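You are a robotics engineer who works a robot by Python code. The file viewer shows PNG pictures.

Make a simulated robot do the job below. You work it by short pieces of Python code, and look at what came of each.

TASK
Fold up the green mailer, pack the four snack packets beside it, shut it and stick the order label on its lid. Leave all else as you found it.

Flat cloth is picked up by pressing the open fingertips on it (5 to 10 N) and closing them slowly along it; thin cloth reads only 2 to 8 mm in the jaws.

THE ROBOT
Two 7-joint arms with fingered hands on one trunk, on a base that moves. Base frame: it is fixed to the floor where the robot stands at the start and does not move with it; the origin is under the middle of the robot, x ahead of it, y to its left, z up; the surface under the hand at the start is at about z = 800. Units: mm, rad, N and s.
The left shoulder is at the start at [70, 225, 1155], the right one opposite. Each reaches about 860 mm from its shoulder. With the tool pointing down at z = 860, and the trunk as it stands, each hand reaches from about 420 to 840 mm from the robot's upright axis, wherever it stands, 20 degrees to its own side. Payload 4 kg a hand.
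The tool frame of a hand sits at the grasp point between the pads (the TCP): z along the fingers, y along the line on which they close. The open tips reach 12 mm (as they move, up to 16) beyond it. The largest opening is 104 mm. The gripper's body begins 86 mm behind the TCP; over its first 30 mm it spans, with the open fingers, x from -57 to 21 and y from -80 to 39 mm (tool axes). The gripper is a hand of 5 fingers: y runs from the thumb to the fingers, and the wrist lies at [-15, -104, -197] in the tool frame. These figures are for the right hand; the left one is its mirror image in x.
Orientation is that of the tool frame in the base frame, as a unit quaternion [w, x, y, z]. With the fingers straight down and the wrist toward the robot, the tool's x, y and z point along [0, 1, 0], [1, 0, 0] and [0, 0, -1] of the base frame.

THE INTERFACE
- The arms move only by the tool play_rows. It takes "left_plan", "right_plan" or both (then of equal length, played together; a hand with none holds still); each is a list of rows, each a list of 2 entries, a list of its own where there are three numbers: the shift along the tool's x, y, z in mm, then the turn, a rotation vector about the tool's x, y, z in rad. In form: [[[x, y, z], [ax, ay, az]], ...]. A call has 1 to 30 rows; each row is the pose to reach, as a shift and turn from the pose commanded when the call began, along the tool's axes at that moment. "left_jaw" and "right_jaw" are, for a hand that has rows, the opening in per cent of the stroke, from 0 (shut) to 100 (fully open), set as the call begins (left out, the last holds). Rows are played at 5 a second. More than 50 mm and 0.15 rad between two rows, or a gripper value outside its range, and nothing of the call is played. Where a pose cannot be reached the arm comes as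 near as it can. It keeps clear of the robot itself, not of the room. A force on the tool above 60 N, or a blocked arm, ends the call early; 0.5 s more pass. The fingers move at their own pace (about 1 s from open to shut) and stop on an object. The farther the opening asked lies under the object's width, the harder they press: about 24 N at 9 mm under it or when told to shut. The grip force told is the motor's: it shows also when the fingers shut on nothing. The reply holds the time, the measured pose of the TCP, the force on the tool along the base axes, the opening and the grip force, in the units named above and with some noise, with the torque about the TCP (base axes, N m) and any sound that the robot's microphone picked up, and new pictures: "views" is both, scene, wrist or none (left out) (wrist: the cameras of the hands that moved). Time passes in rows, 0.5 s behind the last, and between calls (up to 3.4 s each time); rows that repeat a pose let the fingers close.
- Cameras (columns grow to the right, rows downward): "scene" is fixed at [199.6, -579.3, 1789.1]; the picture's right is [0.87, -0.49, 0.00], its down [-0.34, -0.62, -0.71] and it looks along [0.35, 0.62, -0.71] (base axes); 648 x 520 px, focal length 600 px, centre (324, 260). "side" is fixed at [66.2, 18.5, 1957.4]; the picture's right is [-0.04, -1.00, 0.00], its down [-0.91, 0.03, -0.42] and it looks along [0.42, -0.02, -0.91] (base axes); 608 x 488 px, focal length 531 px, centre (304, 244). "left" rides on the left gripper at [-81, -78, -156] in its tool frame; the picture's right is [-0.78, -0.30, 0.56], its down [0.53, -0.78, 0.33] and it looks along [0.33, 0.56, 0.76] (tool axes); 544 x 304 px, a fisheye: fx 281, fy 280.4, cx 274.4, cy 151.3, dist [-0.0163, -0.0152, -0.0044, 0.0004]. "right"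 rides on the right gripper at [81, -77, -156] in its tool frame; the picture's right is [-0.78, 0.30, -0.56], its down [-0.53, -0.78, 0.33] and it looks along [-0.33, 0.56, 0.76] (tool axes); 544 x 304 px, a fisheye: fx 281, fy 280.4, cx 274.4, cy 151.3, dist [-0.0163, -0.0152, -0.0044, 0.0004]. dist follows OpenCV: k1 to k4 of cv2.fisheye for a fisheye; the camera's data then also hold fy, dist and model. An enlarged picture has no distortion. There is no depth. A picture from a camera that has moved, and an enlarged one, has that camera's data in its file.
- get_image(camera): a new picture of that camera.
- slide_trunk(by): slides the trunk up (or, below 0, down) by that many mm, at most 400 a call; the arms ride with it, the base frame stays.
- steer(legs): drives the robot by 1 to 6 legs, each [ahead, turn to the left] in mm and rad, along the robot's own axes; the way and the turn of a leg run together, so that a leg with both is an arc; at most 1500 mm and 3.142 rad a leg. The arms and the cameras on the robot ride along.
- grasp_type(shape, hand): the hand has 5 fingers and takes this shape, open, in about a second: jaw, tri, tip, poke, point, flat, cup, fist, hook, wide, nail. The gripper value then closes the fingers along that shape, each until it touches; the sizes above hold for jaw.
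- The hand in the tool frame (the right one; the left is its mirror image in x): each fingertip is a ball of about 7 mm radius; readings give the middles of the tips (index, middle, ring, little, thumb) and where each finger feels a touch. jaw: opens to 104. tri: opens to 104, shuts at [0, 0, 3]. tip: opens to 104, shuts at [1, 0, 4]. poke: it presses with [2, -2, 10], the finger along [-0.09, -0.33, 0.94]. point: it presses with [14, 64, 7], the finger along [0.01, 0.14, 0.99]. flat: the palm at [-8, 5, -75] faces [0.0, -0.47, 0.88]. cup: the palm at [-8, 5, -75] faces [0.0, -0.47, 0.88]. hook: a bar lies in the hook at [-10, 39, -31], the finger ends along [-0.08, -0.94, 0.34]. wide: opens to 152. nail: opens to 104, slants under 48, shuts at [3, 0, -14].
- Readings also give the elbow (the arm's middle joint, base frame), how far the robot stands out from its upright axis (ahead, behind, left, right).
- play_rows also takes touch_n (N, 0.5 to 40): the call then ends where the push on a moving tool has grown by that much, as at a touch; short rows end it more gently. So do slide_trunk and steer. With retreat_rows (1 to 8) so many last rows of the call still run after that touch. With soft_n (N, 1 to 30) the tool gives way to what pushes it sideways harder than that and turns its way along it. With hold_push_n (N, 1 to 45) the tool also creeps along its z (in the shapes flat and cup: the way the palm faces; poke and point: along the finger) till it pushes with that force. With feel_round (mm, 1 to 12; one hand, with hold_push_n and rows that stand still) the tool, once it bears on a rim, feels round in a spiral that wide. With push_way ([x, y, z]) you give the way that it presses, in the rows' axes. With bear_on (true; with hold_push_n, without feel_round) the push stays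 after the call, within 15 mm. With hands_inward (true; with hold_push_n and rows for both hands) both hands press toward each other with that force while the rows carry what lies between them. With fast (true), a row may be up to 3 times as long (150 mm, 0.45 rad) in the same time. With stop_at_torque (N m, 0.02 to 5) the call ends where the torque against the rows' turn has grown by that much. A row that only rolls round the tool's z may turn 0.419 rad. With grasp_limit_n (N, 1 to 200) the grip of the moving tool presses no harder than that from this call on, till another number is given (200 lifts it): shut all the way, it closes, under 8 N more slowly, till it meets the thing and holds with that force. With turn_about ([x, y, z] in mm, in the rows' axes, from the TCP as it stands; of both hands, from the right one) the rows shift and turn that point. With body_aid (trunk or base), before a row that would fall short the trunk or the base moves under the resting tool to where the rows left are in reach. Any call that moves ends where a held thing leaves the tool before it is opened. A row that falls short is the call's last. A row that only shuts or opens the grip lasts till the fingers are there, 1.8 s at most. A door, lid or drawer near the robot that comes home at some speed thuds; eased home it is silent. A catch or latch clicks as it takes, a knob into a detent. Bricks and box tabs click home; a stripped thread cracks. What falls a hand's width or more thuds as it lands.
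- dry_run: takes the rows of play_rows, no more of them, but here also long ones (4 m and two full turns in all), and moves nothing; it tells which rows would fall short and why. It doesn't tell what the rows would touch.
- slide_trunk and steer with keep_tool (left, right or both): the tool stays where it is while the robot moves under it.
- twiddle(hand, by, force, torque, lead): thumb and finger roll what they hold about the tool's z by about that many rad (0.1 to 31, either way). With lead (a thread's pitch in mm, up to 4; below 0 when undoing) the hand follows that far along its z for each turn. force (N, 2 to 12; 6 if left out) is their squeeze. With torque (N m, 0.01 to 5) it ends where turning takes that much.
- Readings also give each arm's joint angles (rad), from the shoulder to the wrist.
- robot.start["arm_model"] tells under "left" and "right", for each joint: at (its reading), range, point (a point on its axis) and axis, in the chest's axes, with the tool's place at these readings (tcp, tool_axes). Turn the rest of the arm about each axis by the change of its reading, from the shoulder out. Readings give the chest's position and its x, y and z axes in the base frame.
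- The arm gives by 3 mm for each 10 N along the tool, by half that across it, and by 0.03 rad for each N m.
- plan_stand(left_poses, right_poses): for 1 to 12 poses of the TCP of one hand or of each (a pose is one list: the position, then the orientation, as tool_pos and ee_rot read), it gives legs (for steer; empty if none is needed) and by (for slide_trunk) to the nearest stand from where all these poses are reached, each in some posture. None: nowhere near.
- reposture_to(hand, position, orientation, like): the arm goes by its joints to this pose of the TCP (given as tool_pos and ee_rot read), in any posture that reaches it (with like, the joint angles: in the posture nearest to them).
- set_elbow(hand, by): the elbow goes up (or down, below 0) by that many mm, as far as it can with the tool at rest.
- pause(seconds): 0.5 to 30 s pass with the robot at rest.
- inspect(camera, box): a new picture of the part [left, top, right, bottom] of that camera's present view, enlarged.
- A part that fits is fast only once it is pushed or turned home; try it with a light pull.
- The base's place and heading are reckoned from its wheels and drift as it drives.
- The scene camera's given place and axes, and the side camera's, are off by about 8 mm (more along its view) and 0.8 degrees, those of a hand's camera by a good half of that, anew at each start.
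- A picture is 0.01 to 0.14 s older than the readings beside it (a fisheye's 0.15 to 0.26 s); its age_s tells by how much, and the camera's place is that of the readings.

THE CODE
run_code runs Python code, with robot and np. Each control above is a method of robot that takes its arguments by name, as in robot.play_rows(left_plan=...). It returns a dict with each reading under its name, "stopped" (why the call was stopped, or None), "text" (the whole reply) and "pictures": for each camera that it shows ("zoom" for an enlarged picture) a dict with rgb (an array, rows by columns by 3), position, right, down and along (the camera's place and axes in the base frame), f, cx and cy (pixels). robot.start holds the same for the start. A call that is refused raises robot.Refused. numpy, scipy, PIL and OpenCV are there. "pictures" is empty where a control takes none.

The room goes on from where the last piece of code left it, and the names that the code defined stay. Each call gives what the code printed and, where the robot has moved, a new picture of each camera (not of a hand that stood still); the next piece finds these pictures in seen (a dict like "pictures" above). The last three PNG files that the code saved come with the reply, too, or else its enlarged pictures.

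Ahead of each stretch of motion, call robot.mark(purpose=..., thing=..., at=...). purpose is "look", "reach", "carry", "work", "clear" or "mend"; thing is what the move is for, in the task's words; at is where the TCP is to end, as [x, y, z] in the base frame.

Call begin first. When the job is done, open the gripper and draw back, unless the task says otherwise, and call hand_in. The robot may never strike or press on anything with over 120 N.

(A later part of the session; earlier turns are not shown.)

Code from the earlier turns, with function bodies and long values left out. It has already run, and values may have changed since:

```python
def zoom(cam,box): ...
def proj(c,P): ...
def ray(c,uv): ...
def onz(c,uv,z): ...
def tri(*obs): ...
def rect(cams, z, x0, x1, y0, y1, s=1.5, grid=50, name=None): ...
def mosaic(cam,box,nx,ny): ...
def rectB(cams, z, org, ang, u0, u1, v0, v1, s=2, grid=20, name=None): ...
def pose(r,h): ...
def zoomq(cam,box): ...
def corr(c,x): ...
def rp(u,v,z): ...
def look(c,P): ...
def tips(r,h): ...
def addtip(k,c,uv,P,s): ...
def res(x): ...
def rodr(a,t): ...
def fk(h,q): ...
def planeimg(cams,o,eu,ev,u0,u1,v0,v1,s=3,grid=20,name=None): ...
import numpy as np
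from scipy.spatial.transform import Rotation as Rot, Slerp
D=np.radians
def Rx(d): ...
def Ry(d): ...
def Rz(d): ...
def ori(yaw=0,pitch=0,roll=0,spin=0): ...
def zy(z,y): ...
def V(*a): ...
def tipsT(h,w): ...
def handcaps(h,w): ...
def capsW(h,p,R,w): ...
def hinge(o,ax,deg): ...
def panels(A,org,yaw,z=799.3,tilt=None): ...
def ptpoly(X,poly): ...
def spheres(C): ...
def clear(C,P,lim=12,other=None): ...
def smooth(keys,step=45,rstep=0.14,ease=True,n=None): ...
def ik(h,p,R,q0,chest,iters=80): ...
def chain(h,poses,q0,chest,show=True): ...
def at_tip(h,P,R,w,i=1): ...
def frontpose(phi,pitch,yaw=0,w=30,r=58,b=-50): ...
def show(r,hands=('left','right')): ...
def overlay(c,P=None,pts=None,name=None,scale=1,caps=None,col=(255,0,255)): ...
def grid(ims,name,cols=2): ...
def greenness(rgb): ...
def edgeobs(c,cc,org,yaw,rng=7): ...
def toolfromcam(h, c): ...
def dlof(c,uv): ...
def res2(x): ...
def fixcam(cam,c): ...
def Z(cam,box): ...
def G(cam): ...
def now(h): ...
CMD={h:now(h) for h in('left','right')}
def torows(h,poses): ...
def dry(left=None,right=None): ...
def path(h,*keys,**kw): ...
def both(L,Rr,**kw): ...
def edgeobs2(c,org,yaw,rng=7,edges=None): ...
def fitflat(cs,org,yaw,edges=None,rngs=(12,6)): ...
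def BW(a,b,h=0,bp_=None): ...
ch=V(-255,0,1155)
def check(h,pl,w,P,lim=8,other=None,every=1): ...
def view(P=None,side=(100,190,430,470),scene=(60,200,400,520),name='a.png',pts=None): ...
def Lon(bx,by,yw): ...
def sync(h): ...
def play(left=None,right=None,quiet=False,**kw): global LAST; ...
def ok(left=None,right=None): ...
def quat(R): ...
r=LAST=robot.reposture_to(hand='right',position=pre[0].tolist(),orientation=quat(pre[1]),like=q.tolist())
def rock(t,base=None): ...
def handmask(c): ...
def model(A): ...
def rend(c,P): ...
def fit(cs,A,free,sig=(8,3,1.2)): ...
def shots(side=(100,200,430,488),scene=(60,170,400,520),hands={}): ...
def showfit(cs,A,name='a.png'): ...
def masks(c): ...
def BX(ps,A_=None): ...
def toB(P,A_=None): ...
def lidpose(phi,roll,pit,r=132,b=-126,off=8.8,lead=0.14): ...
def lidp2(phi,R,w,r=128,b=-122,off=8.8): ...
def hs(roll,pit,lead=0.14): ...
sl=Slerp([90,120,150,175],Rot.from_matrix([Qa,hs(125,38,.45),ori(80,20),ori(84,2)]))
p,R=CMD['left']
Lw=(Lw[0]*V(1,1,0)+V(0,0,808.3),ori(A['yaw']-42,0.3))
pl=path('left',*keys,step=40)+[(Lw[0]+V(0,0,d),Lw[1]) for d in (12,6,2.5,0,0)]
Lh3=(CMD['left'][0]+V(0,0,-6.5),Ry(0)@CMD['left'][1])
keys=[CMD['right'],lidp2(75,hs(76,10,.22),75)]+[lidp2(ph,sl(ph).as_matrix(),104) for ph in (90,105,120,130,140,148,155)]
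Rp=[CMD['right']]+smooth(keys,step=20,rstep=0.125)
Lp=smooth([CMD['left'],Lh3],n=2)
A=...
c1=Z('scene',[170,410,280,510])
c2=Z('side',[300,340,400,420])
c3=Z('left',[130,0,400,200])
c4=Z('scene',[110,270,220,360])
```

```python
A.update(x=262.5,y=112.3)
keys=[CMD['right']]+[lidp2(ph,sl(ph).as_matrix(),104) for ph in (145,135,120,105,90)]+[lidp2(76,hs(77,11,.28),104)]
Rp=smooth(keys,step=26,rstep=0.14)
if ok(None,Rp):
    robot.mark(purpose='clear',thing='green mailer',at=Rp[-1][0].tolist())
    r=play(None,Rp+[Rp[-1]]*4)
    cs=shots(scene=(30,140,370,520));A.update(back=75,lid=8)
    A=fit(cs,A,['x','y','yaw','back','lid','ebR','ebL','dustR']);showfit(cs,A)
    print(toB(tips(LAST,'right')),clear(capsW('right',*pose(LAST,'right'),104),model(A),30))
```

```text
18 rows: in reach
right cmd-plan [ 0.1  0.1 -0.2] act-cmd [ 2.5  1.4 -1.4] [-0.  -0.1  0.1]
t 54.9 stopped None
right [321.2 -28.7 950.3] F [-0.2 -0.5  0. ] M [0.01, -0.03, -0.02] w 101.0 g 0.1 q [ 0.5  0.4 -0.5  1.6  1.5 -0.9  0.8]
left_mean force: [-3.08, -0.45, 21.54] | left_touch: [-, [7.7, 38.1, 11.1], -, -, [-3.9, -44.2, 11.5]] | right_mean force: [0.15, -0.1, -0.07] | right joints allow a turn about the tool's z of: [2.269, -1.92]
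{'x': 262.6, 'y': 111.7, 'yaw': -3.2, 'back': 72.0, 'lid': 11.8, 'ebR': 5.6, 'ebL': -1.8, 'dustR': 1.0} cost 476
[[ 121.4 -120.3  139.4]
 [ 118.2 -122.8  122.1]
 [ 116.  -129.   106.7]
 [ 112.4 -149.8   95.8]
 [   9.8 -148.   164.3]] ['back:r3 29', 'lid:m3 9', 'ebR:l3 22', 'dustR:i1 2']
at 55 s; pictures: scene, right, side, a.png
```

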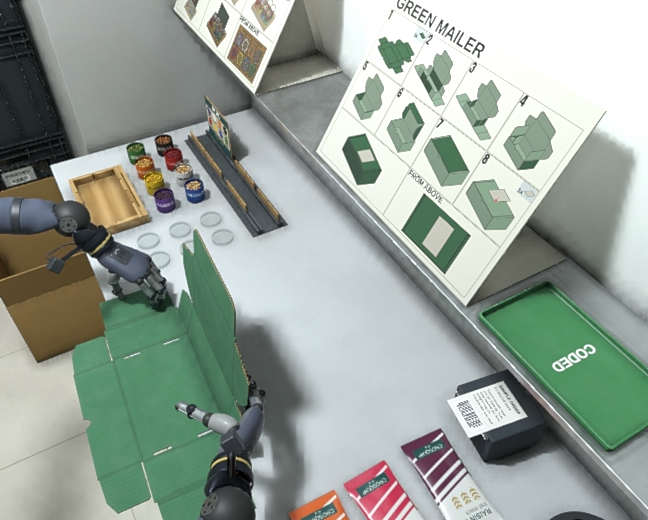

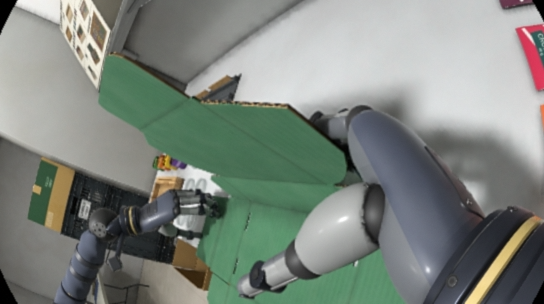

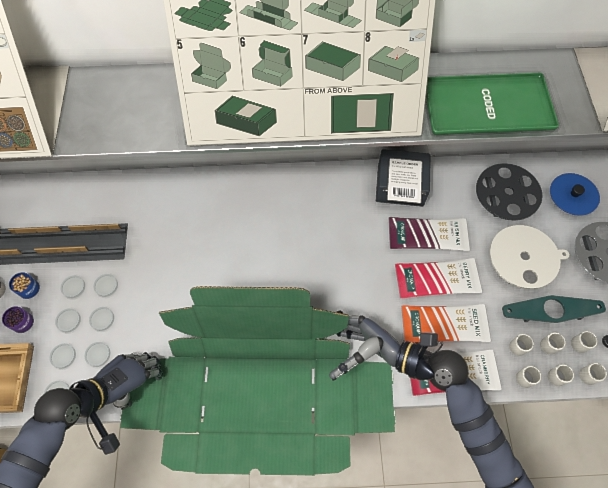

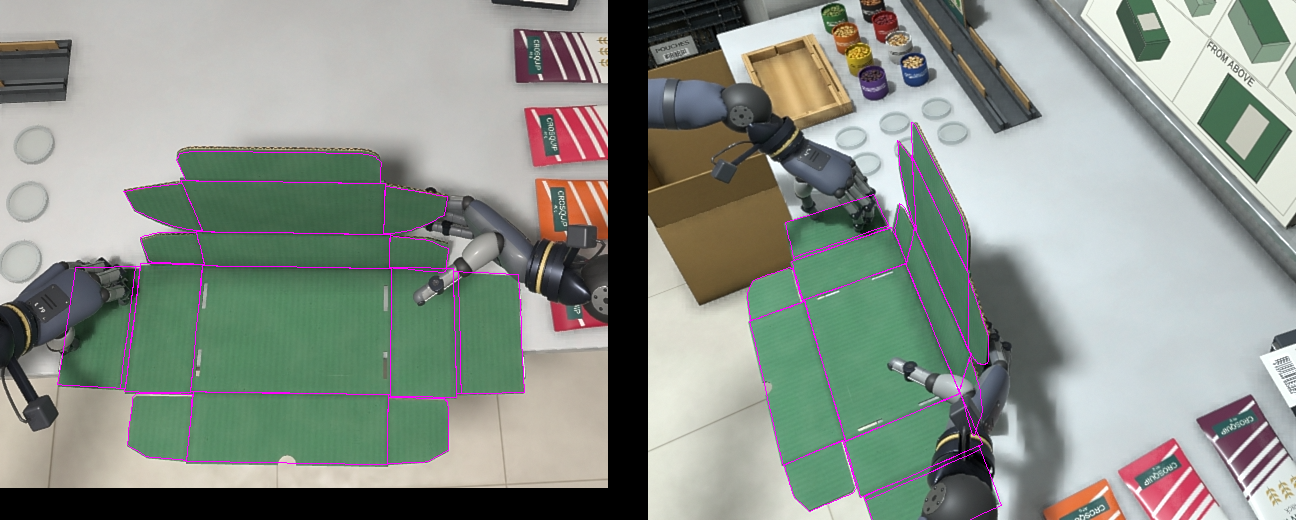

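```python
Rp=smooth([CMD['right'],lidp2(64,hs(68,10,.28),104)],step=14)
robot.mark(purpose='clear',thing='green mailer',at=Rp[-1][0].tolist())
r=play(None,Rp+[Rp[-1]]*3)
cs=shots(scene=(30,140,370,520));A.update(back=68,lid=11,ebR=0,ebL=0,dustR=0)
A=fit(cs,A,['back','lid']);showfit(cs+[Z('right',(60,40,400,304))],A)
print(clear(capsW('right',*pose(LAST,'right'),104),model(A),30))
```

```text
right cmd-plan [-0.   0.   0.1] act-cmd [ 2.6  2.2 -1.6] [ 0.1 -0.1  0.2]
t 56.3 stopped None
right [350.4 -28.  945.9] F [ 0.3  0.3 -0.2] M [0.03, -0.02, 0.01] w 101.0 g 0.1 q [ 0.6  0.4 -0.5  1.4  1.6 -0.9  0.9]
left_mean force: [-3.65, -0.32, 21.04] | left_touch: [-, [8.1, 38.5, 12.2], -, -, [-4.3, -43.7, 10.6]] | right_mean force: [0.21, 0.13, -0.02] | right joints allow a turn about the tool's z of: [1.745, -1.571]
{'back': 70.3, 'lid': 12.7} cost 487
['lid:m3 29', 'ebR:l2 27', 'dustR:l2 23']
at 56 s; pictures: scene, right, side, a.png
```

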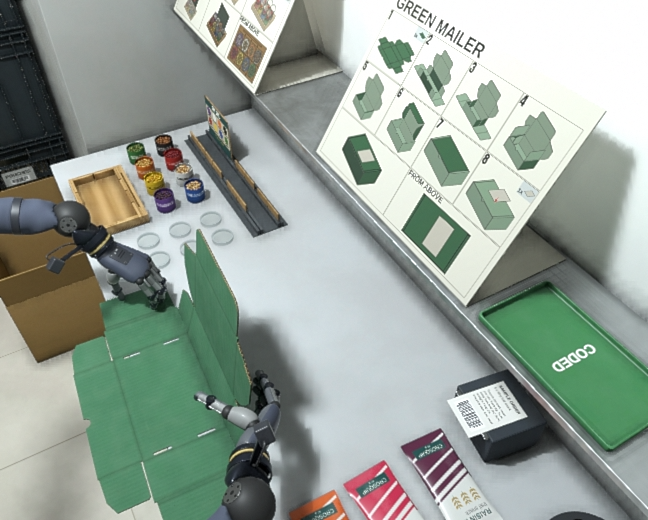

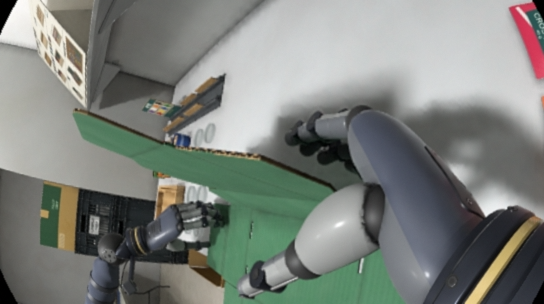

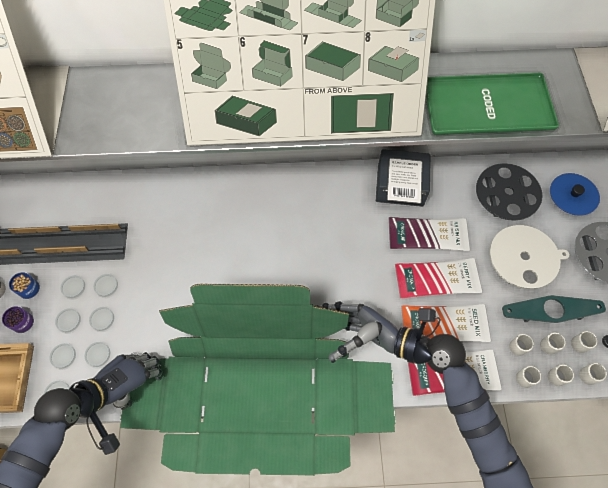

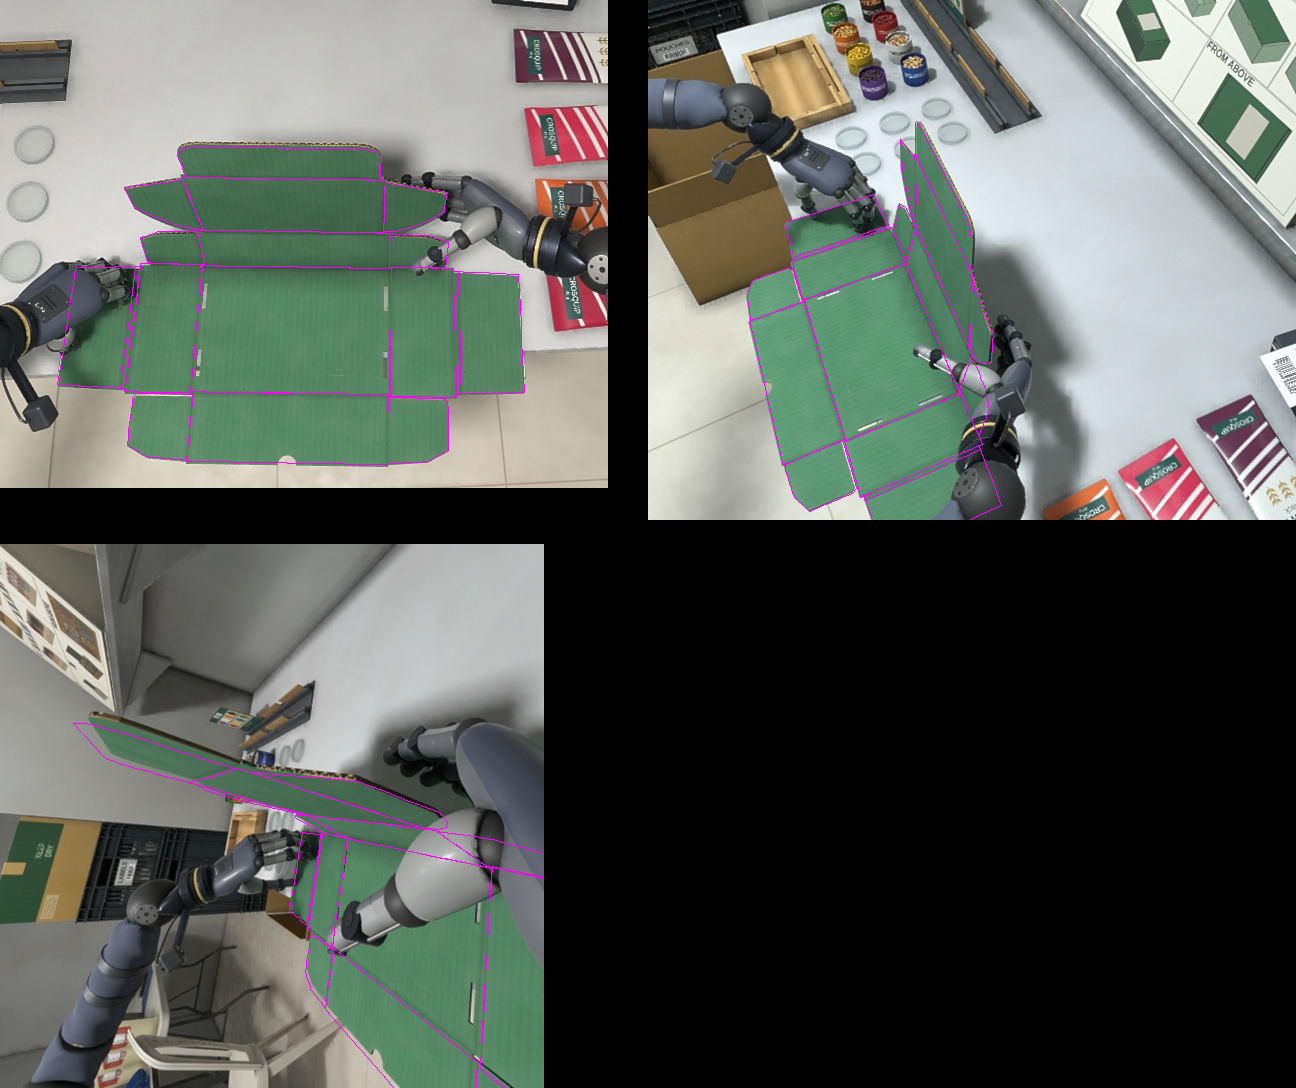

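```python
def earpt(side,wall,phi,eps,d,r,off=8.8):
    # side +1 left, -1 right; wall +1 back, -1 front
    er=V(wall*np.cos(D(phi)),0,np.sin(D(phi)));n=V(-wall*np.sin(D(phi)),0,np.cos(D(phi)));bo=V(0,side,0)
    u=np.cos(D(eps))*bo+np.sin(D(eps))*n;t=-np.sin(D(eps))*bo+np.cos(D(eps))*n
    return V(wall*76.5,side*118,0)+er*r+u*d-t*off
def hsh(side,pit,roll,yaw=0):
    # hand from its own side, pointing inward, thumb toward the robot
    z=V(np.sin(D(yaw))*np.cos(D(pit)),-side*np.cos(D(yaw))*np.cos(D(pit)),-np.sin(D(pit)))
    y0=V(np.cos(D(yaw)),side*np.sin(D(yaw)),0);up=np.cross(z,y0);up*=np.sign(up[2])
    return zy(z,y0*np.cos(D(roll))+up*np.sin(D(roll)))
def backear(side):
    h='left' if side>0 else 'right';K=[]
    for eps,phi,d,r,pit,roll in ((0,70,56,42,20,18),(15,82,56,42,20,18),(45,84,56,43,20,16),(75,80,55,45,20,12),(100,76,54,48,20,8),(122,74,52,51,18,4)):
        K.append((eps,phi,BX(at_tip(h,earpt(side,1,phi,eps,d,r),hsh(side,pit,roll),104,4))))
    return K
def pinchback(side,phi=80,r=52,b=70,w=20):
    h='left' if side>0 else 'right';er=V(np.cos(D(phi)),0,np.sin(D(phi)));n=V(-np.sin(D(phi)),0,np.cos(D(phi)))
    return BX(at_tip(h,V(76.5,side*b,0)+er*r-n*8.8,hsh(side,16,-4),w,0))
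K=backear(-1);q=V(*LAST['right_joint angles'])
for eps,phi,ps in K:
    print(eps,toB(ps[0]),clear(capsW('right',*ps,104),model({**A,'back':phi,'ebR':eps}),12));q=chain('right',[('',ps)],q,ch)
ps=pinchback(-1);print(toB(ps[0]),toB(tipsT('right',20)@ps[1].T+ps[0]),clear(capsW('right',*ps,20),model({**A,'back':80,'ebR':160}),12))
```

```text
0 [ 155.2 -169.6   54.3] ['ebR:t3 0']
           err    0 0.00 margin j2 0.58 q [ 0.5  0.2 -0.2  1.1  1.6 -0.8 -0.3] elb [  -8. -281.  882.] wr [ 302. -262.  880.]
15 [ 132.5 -170.    60.2] ['ebR:t3 0']
           err    0 0.00 margin j2 0.62 q [ 0.4  0.2 -0.2  1.3  1.6 -0.8 -0.2] elb [ -29. -292.  872.] wr [ 280. -261.  886.]
45 [ 104.5 -160.1   62.2] ['ebR:t3 0']
           err    0 0.00 margin j2 0.67 q [ 0.4  0.3 -0.3  1.4  1.6 -0.7 -0.1] elb [ -53. -307.  863.] wr [ 251. -249.  891.]
75 [  91.9 -138.4   65.4] ['ebR:t3 0']
           err    0 0.00 margin j2 0.73 q [ 0.4  0.3 -0.4  1.5  1.5 -0.6  0.2] elb [ -55. -324.  868.] wr [ 237. -224.  900.]
100 [  93.5 -116.4   68.2] ['ebR:t3 0']
           err    0 0.00 margin j2 0.78 q [ 0.4  0.4 -0.5  1.5  1.4 -0.5  0.4] elb [ -39. -337.  880.] wr [ 237. -199.  910.]
122 [102.5 -98.5  67. ] ['ebR:t3 0', 'dustR:palm 11']
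           err    0 0.00 margin j2 0.78 q [ 0.5  0.4 -0.7  1.5  1.3 -0.4  0.6] elb [ -23. -336.  890.] wr [ 246. -181.  909.]
[ 76.8 -75.   46.1] [[ 94.2 -70.   49.7]
 [ 93.  -74.5  33.3]
 [ 92.9 -82.8  18.8]
 [ 92.9 -99.8   8.1]
 [ 59.5 -71.9  46.5]] ['base:l3 10', 'back:i3 1', 'ebR:t3 -1', 'dustR:palm 8', 'table:l3 2']
at 56 s; pictures: none, as the robot has not moved
```

```python
p,R=CMD['right'];Rb=Rz(A['yaw'])
k0=K[0][2]
keys=[(p+Rb@V(10,-72,0),R),(k0[0]+Rb@V(2,-52,28),Slerp([0,1],Rot.from_matrix([R,k0[1]]))(0.8).as_matrix()),(k0[0]+Rb@V(11,-6,2),k0[1])]
p1=smooth([CMD['right']]+keys,step=32,ease=False)
check('right',p1,104,model(A),12)
p2=smooth([keys[-1]]+[k[2] for k in K[1:]],step=14,ease=False)
print([toB(x[0]).round() for x in p1])
if ok(None,p1+p2):
    robot.mark(purpose='work',thing='green mailer',at=p2[-1][0].tolist())
    r=play(None,p1+p2+[p2[-1]]*2)
    cs=[Z('side',(250,280,420,420)),Z('scene',(130,330,320,500)),Z('right',(100,40,400,304))]
    showfit(cs,{**A,'back':74,'ebR':122})
```

```text
8 [419. -73. 858.] ['ebR:t3 10']
[array([  97., -174.,  145.]), array([ 102., -202.,  145.]), array([ 107., -211.,  143.]), array([ 117., -216.,  134.]), array([ 131., -219.,  119.]), array([ 145., -221.,  101.]), array([ 156., -222.,   85.]), array([ 162., -209.,   71.]), array([ 166., -176.,   56.])]
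19 rows: in reach
sync poor 2.4536565663273677
right cmd-plan [ 0.5 -0.1 -0.1] act-cmd [ 1.2  0.1 -0.6] [ 0.1 -0.4  0.1]
t 60.7 stopped None
right [359.4   7.1 869.7] F [-1.1 -1.4 -0.6] M [-0.02, 0.02, 0.03] w 92.5 g 0.0 q [ 0.4  0.2 -0.5  1.5  1.3 -0.6  0.5]
left_mean force: [-2.71, -0.64, 21.13] | left_touch: [-, [8.0, 37.1, 11.1], -, -, [-4.9, -44.0, 10.6]] | right_mean force: [-0.02, -0.54, 0.03] | right_touch: [-, -, -, -, [2.3, -54.1, 8.3]] | right joints allow a turn about the tool's z of: [2.618, 0.0]
at 62 s; pictures: scene, right, side, a.png
```

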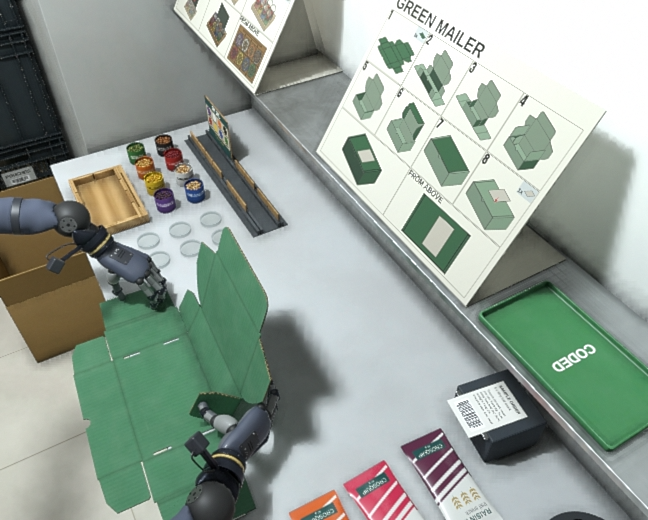

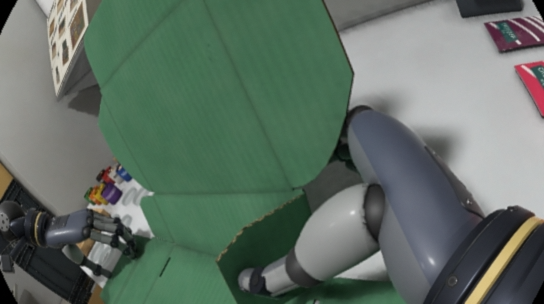

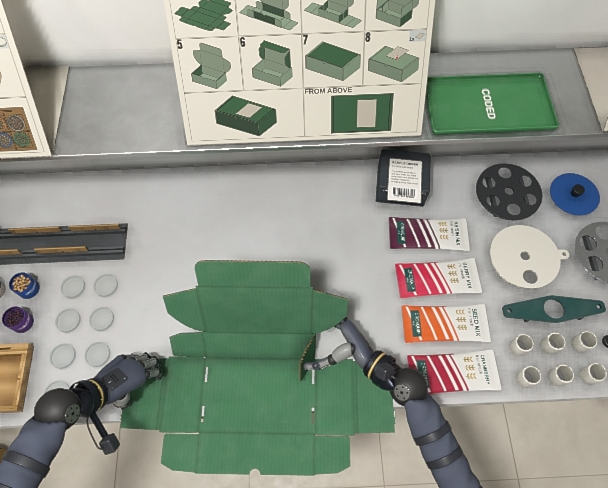

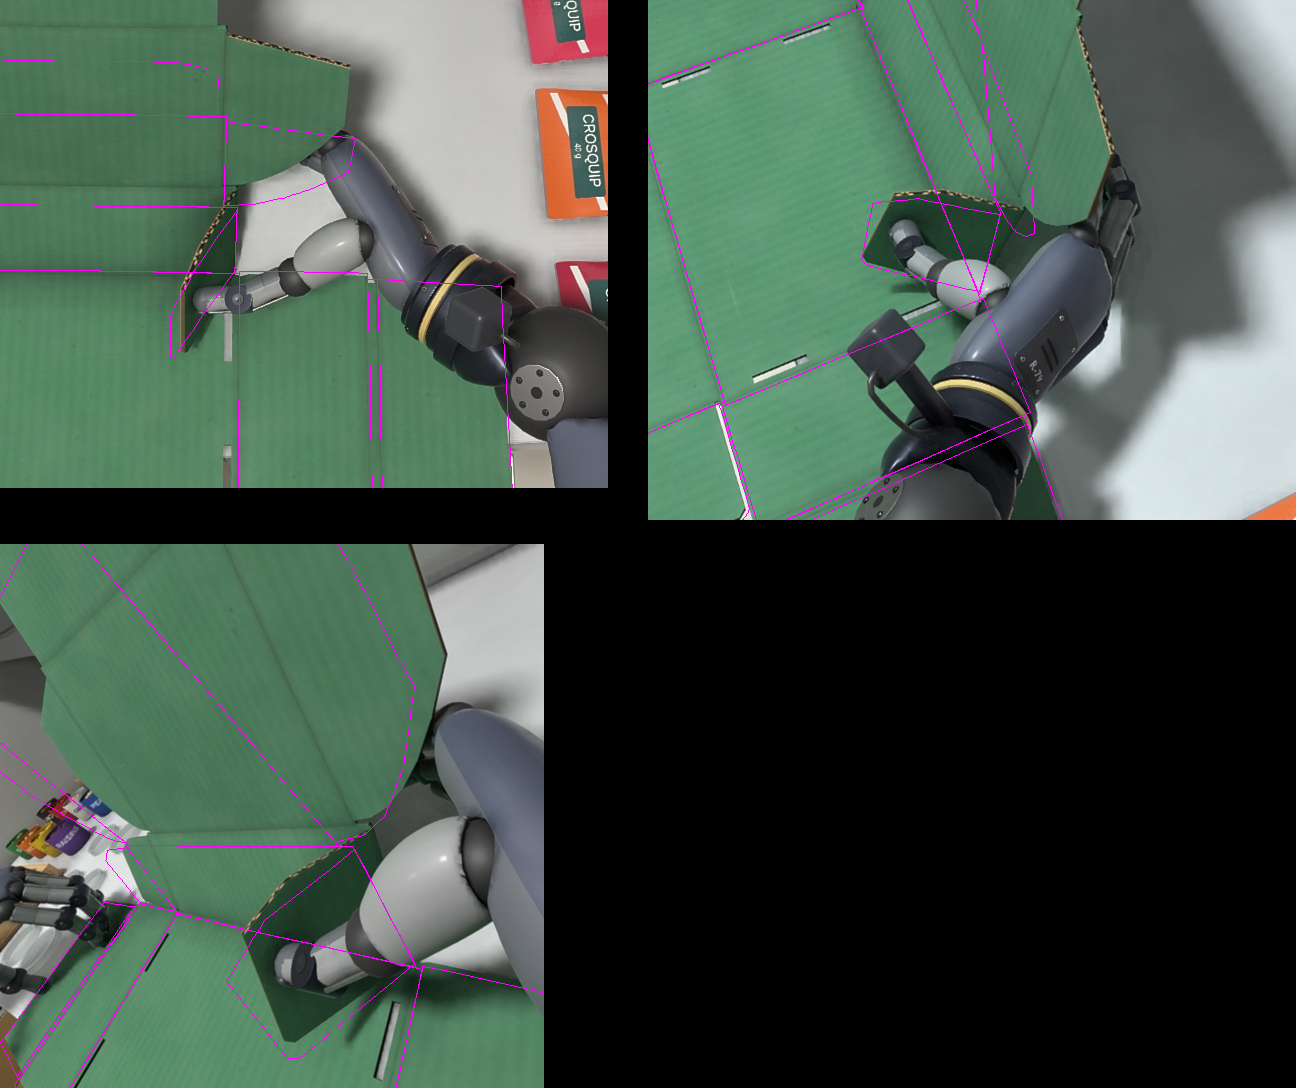

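```python
def pinchback(side,phi=76,r=56,b=70,w=20):
    h='left' if side>0 else 'right';er=V(np.cos(D(phi)),0,np.sin(D(phi)));n=V(-np.sin(D(phi)),0,np.cos(D(phi)))
    return BX(at_tip(h,V(76.5,side*b,0)+er*r-n*8.8,hsh(side,14,-3),w,0))
ps=pinchback(-1);print(clear(capsW('right',*ps,20),model({**A,'back':76,'ebR':160}),12))
pl=path('right',ps,n=5)
robot.mark(purpose='work',thing='green mailer',at=ps[0].tolist())
r=play(None,pl+[ps]*3,right_jaw=19,grasp_limit_n=8)
cs=[Z('side',(250,280,420,420)),Z('scene',(130,330,320,500)),Z('right',(100,40,400,304))]
showfit(cs,{**A,'back':76,'ebR':160});print(toB(tips(r,'right')))
```

```text
['back:i3 1', 'lid:i1 11', 'ebR:t3 -2', 'dustR:palm 7', 'table:l3 4']
sync poor 19.830750086183116
right cmd-plan [-5.6 -0.5  0.5] act-cmd [ 6.5  2.4 -2.4] [ 0.1 -0.3  0.2]
t 64.0 stopped None
right [339.2  31.  849.5] F [ 0.9 -0.6  0.2] M [0.01, 0.03, 0.03] w 54.6 g 6.7 q [ 0.4  0.2 -0.5  1.5  1.2 -0.5  0.7]
left_mean force: [-2.59, -0.3, 21.26] | left_touch: [-, [8.3, 37.9, 11.8], -, -, [-4.3, -45.0, 10.7]] | right_mean force: [-0.2, -0.34, -0.1] | right_touch: [-, [-8.5, 17.7, 2.6], -, -, [-0.7, -30.5, 8.6]] | right joints allow a turn about the tool's z of: [2.618, 0.0]
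[[120.2 -70.1  50.1]
 [103.1 -75.   35.2]
 [108.1 -82.   19. ]
 [109.2 -98.3   7.1]
 [ 44.4 -72.8  48.1]]
at 65 s; pictures: scene, right, side, a.png
```

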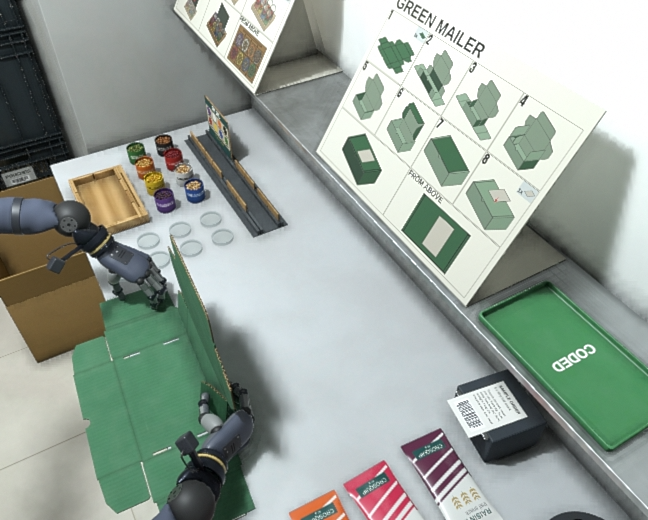

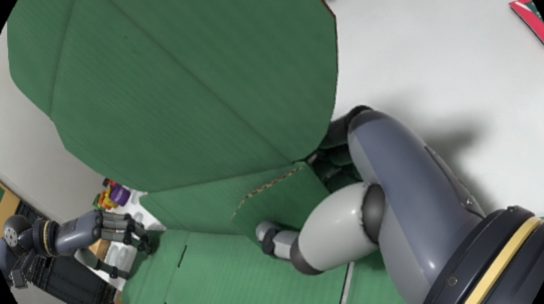

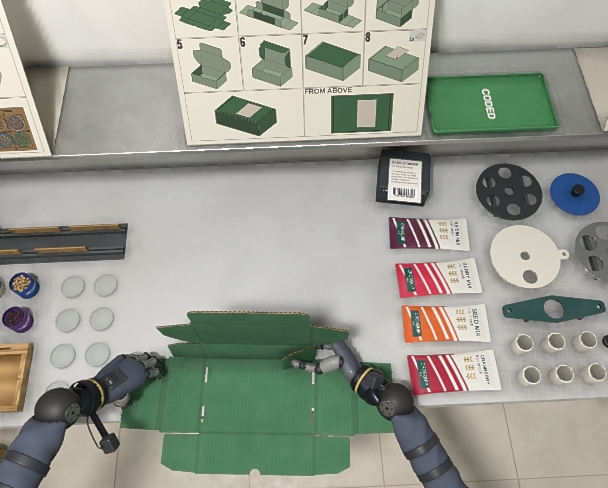

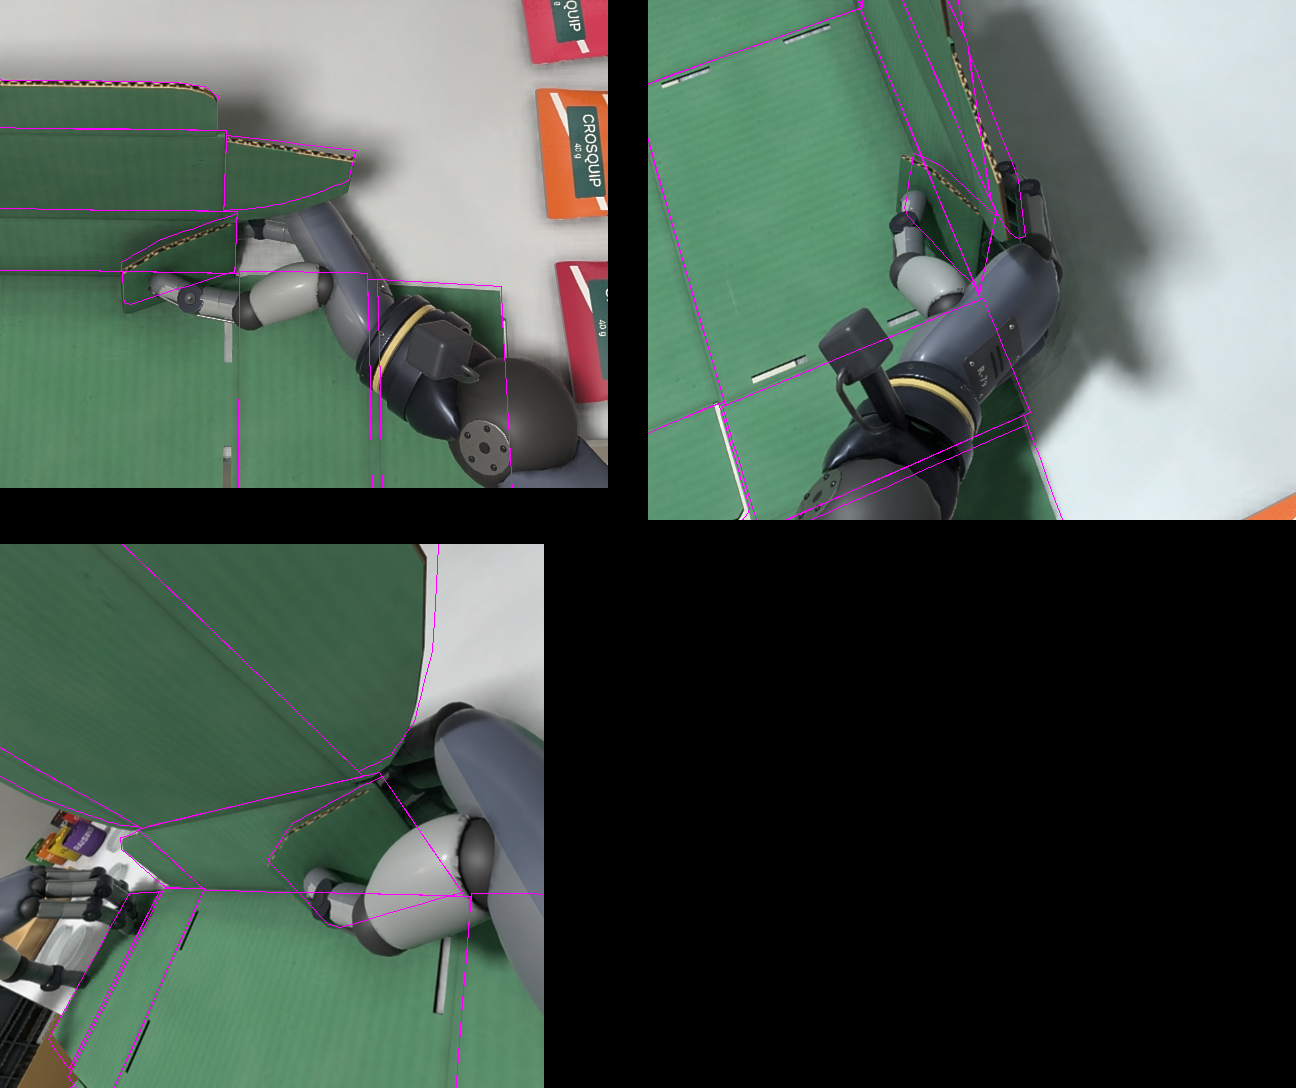

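```python
TIP={}
def sync(h):
    key=h+' fingertips at the last pose, as now bent (base frame)'
    q=lambda s,a:np.array(robot.dry_run(**{h+'_plan':[[list(s),list(a)]]})[key],float)
    o=(0,0,0);q(o,o);P0=q(o,o)
    p=np.mean([P0]+[q(o,np.eye(3)[i]*np.pi) for i in range(3)],axis=(0,1))
    M=np.stack([(q(np.eye(3)[i]*500,o)-q(-np.eye(3)[i]*500,o)).mean(0)/1000 for i in range(3)],1)
    U,s,Vt=np.linalg.svd(M);R=U@Vt
    if abs(s-1).max()>0.01: print('sync poor',s)
    CMD[h]=(p,R);TIP[h]=(P0-p)@R;return p,R
import time;t0=time.time()
for h in('left','right'): sync(h)
print(time.time()-t0,CMD['right'][0]-ps[0],TIP['right'],toB(TIP['right']@CMD['right'][1].T+CMD['right'][0]))
for e in (145,150,155,160):
    P=model({**A,'back':77,'ebR':e});print(e,[proj(c,P['ebR'][3]).round() for c in cs],[proj(c,P['ebR'][2]).round() for c in cs])
```

```text
9.326260089874268 [-0.8 -0.2 -0. ] [[  5.9  17.7   2.7]
 [-11.1   3.7   3.9]
 [-27.1   7.9   0.9]
 [-42.5  10.6 -11.7]
 [ -0.3 -17.    1.8]] [[ 98.5 -71.3  52.3]
 [ 83.7 -74.1  36.3]
 [ 87.  -80.9  21.3]
 [ 88.9 -96.9   9.3]
 [ 63.6 -73.2  48.3]]
145 [array([135., 291.]), array([241., 172.]), array([260., 349.])] [array([137., 329.]), array([234., 227.]), array([328., 413.])]
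150 [array([130., 282.]), array([248., 165.]), array([261., 338.])] [array([132., 321.]), array([241., 220.]), array([328., 403.])]
155 [array([125., 273.]), array([256., 159.]), array([264., 328.])] [array([128., 312.]), array([249., 214.]), array([328., 392.])]
160 [array([122., 264.]), array([264., 154.]), array([267., 318.])] [array([124., 303.]), array([257., 208.]), array([329., 381.])]
at 66 s; pictures: scene, right, side
```

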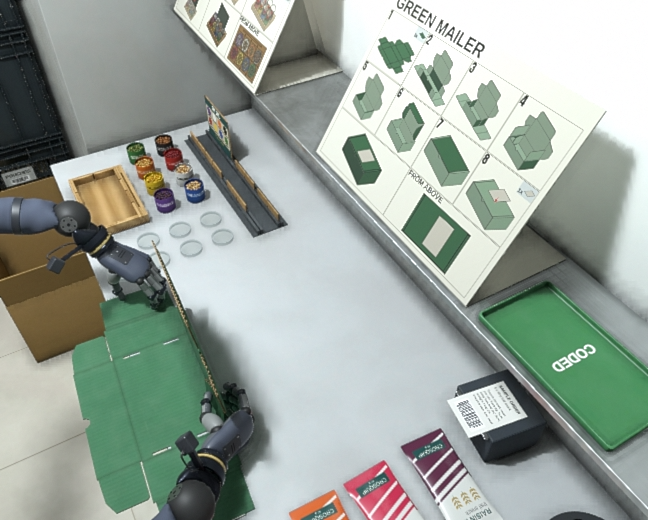

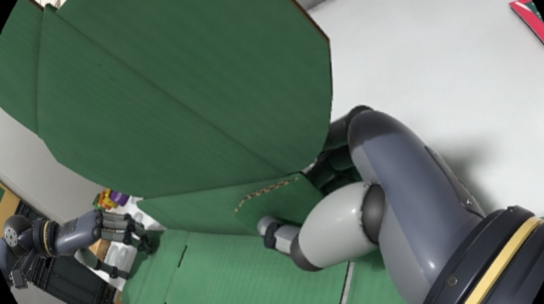

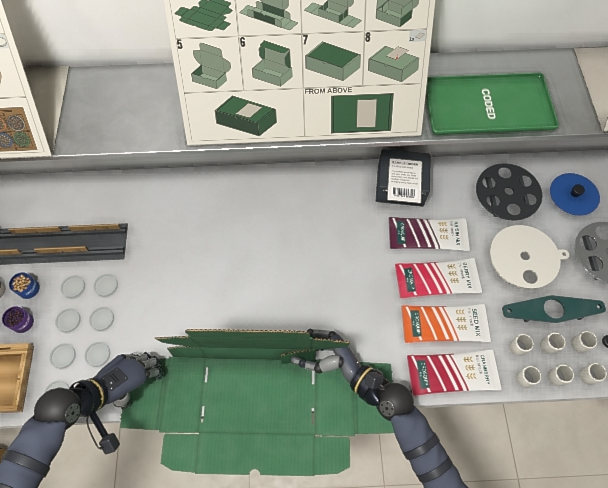

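```python
c1=Z('side',(260,320,370,400));overlay(c1,None,name='b.png')
out=(K[3][2][0]+Rb@V(-6,-62,14),K[3][2][1])
pl=[CMD['right']]+smooth([CMD['right'],K[5][2],K[4][2],(K[3][2][0]+Rb@V(0,-4,0),K[3][2][1]),out],step=22)
if ok(None,pl):
    robot.mark(purpose='clear',thing='green mailer',at=pl[-1][0].tolist())
    r=play(None,pl,right_jaw=100,grasp_limit_n=200)
    cs=shots(scene=(30,140,370,520));A.update(back=70,ebR=88)
    A=fit(cs,A,['x','y','yaw','back','lid'])
    cs=[Z('side',(250,280,420,420)),Z('scene',(130,330,320,500)),Z('right',(100,40,400,304))];showfit(cs,A)
```

```text
8 rows: in reach
right cmd-plan [ 0.1  0.1 -0. ] act-cmd [ 1.2 -0.  -0.2] [0.1 0.2 0.1]
t 73.2 stopped None
right [337.  -92.1 880.6] F [0.4 1.2 0.9] M [0.04, -0.01, -0.01] w 96.7 g 0.2 q [ 0.3  0.5 -0.4  1.6  1.6 -0.6  0.1]
left_touch: [-, [6.7, 37.9, 12.7], -, -, [-4.1, -43.0, 10.8]] | right joints allow a turn about the tool's z of: [3.142, -1.745]
{'x': 281.3, 'y': 111.0, 'yaw': 0.4, 'back': 68.0, 'lid': 11.5} cost 505
at 77 s; pictures: scene, right, side, b.png, a.png
```

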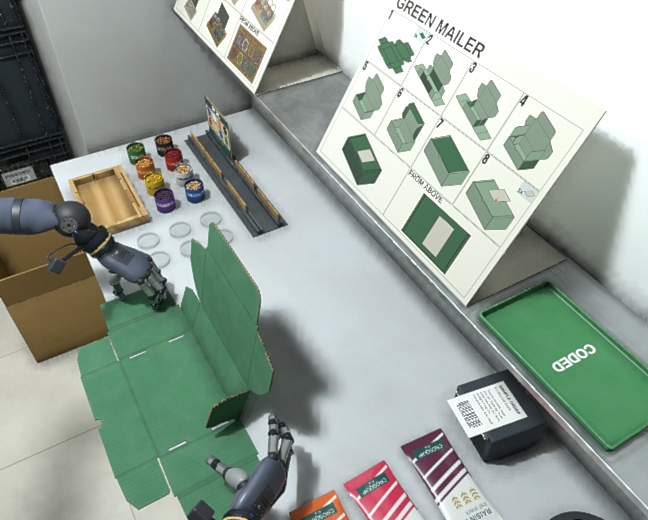

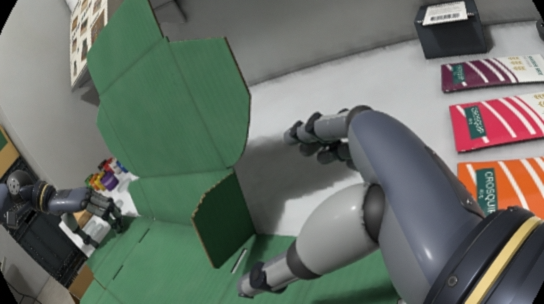

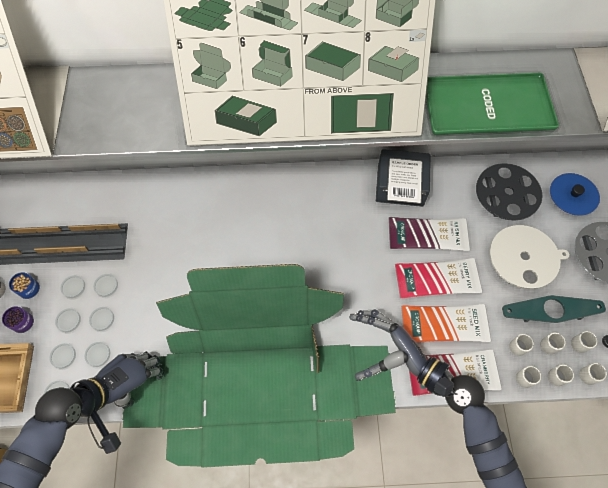

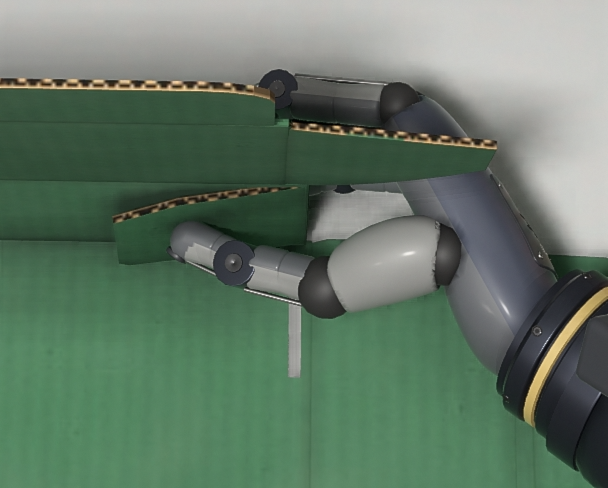

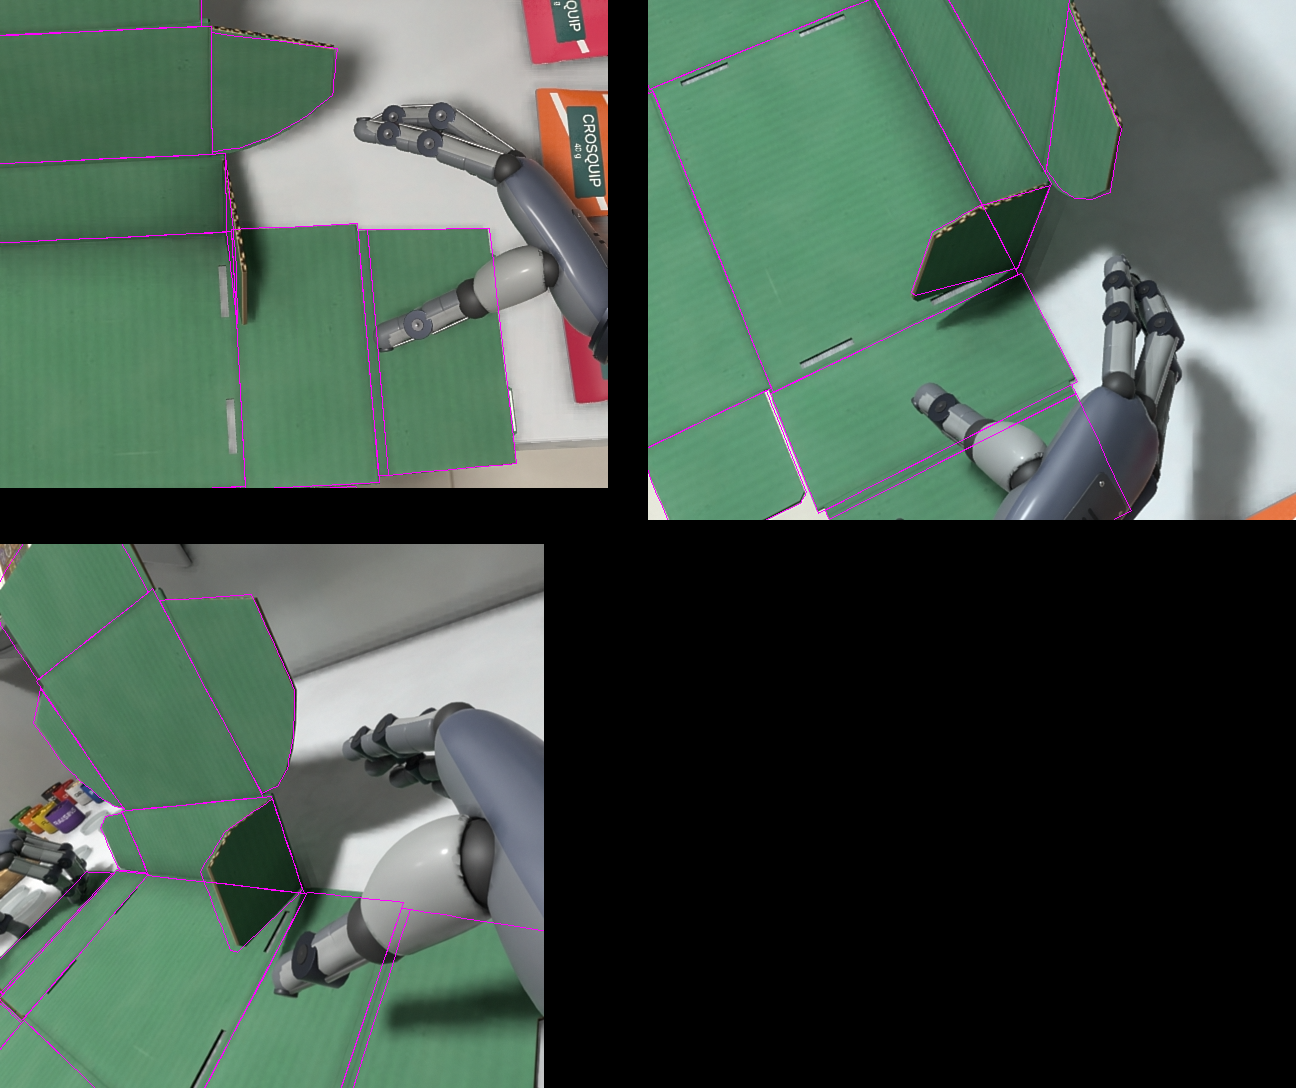

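```python
def play(left=None,right=None,quiet=False,**kw):
    global LAST
    if left and right:
        n=max(len(left),len(right));left=left+[left[-1]]*(n-len(left));right=right+[right[-1]]*(n-len(right))
    if left: kw['left_plan']=torows('left',left)
    if right: kw['right_plan']=torows('right',right)
    r=LAST=robot.play_rows(**kw);hs=[h for h,pl in(('left',left),('right',right)) if pl]
    special=r['stopped'] or any(k in kw for k in('hold_push_n','soft_n','body_aid')) or 'short' in r['text']
    for h,pl in(('left',left),('right',right)):
        if pl: CMD[h]=pl[-1]
    if special:
        for h in ('left','right'): sync(h)
    for h,pl in(('left',left),('right',right)):
        if pl and not quiet: print(h,'cmd-plan',CMD[h][0]-pl[-1][0],'act-cmd',V(*r[h+'_tool_pos'])-CMD[h][0])
    if not quiet: show(r,hs)
    return r
A['ebR']=84;Rb=Rz(A['yaw'])
Rpin=BX((V(-133,-45,0.6),ori(30,83)))
p,R=CMD['right']
keys=[BX((V(-30,-190,95),Slerp([0,1],Rot.from_matrix([Rb.T@R,ori(45,65)]))(0.45).as_matrix())),BX((V(-140,-120,62),ori(42,68))),BX((V(-180,-76,14),ori(34,80))),BX((V(-165,-63,1),ori(31,83))),Rpin]
pl=path('right',*keys,step=40)
check('right',pl,[104,104,95,80,65,50]+[40]*30,model(A),14);ok(None,pl)
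chain('right',[('',k) for k in keys],V(*LAST['right_joint angles']),ch);
```

```text
11 [116.  12. 842.] ['front:t3 12']
16 rows: right hand would fall short: row 13 (row 13: the arm would meet the robot's body; short by 7.0 mm and 0.017 rad; another posture of the arm reaches the last pose; with body_aid the robot looks for a place from which the rows are in reach)
right 
           err    0 0.00 margin j4 0.55 q [ 0.   0.5 -0.3  2.   1.5 -0.4 -0.3] elb [-162. -378.  863.] wr [ 120. -258.  917.]
           err    0 0.00 margin j2 0.42 q [-0.5  0.  -0.2  2.1  1.9 -0.6 -1.9] elb [-317. -226.  852.] wr [ -12. -171.  841.]
           err    0 0.00 margin j2 0.11 q [-0.6 -0.3 -0.1  1.7  2.2 -1.  -2.6] elb [-343. -127.  882.] wr [-65. -99. 747.]
           err    0 0.00 margin j2 0.05 q [-0.5 -0.4 -0.1  1.6  2.3 -1.1 -2.7] elb [-321. -108.  877.] wr [-54. -75. 723.]
           err    0 0.00 margin j2 0.01 q [-0.4 -0.4 -0.1  1.5  2.3 -1.  -2.7] elb [-294.  -98.  870.] wr [-24. -53. 723.]
at 80 s; pictures: scene, side
```

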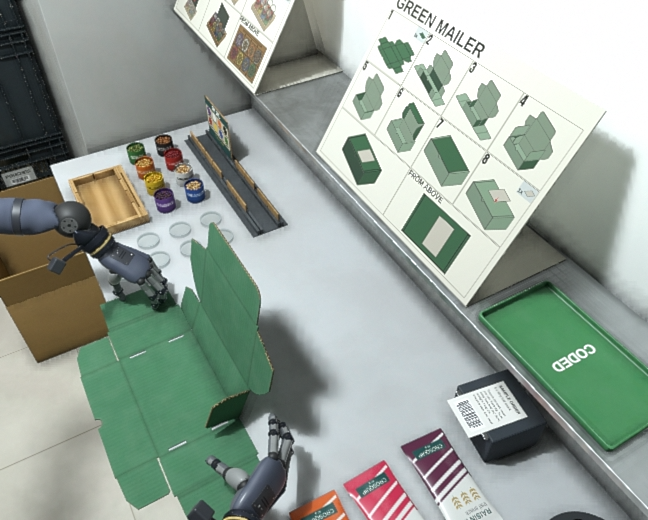

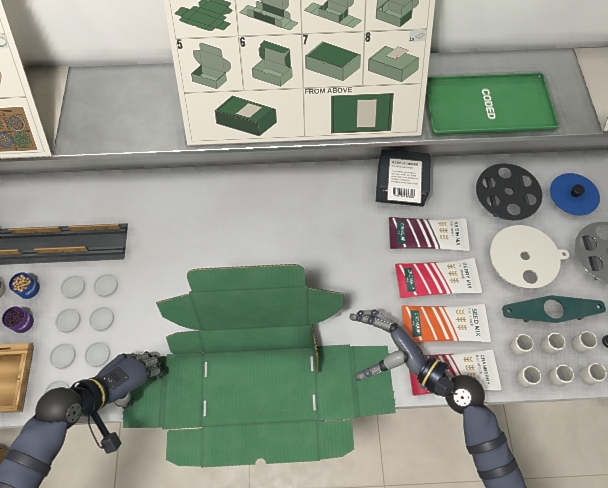

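```python
Rpin=BX((V(-133,-55,0.6),ori(44,82)))
keys=[BX((V(-30,-195,95),Slerp([0,1],Rot.from_matrix([Rb.T@R,ori(52,68)]))(0.45).as_matrix())),BX((V(-140,-135,62),ori(52,70))),BX((V(-180,-100,16),ori(48,80))),BX((V(-162,-83,1),ori(45,82))),Rpin]
pl=path('right',*keys,step=40)
check('right',pl,[104,104,95,80,65,50]+[36]*30,model(A),10)
if ok(None,pl):
    robot.mark(purpose='reach',thing='green mailer',at=Rpin[0].tolist())
    r=play(None,pl,right_jaw=33)
    cs=[Z('side',(200,380,380,488)),Z('scene',(60,380,220,520)),Z('right',(100,40,400,304))];showfit(cs,A)
```

```text
17 rows: in reach
right cmd-plan [0. 0. 0.] act-cmd [ 0.5  1.2 -1.6]
t 86.1 stopped None
right [149.2  56.3 800.7] F [ 0.   0.  -0.3] M [-0.03, -0.01, 0.02] w 34.6 g 0.1 q [-0.3 -0.  -0.4  1.5  2.5 -0.9 -2.6]
left_touch: [-, [8.3, 38.2, 12.1], -, -, [-4.6, -43.4, 12.6]] | right joints allow a turn about the tool's z of: [0.349, -5.061]
at 86 s; pictures: scene, right, side, a.png
```

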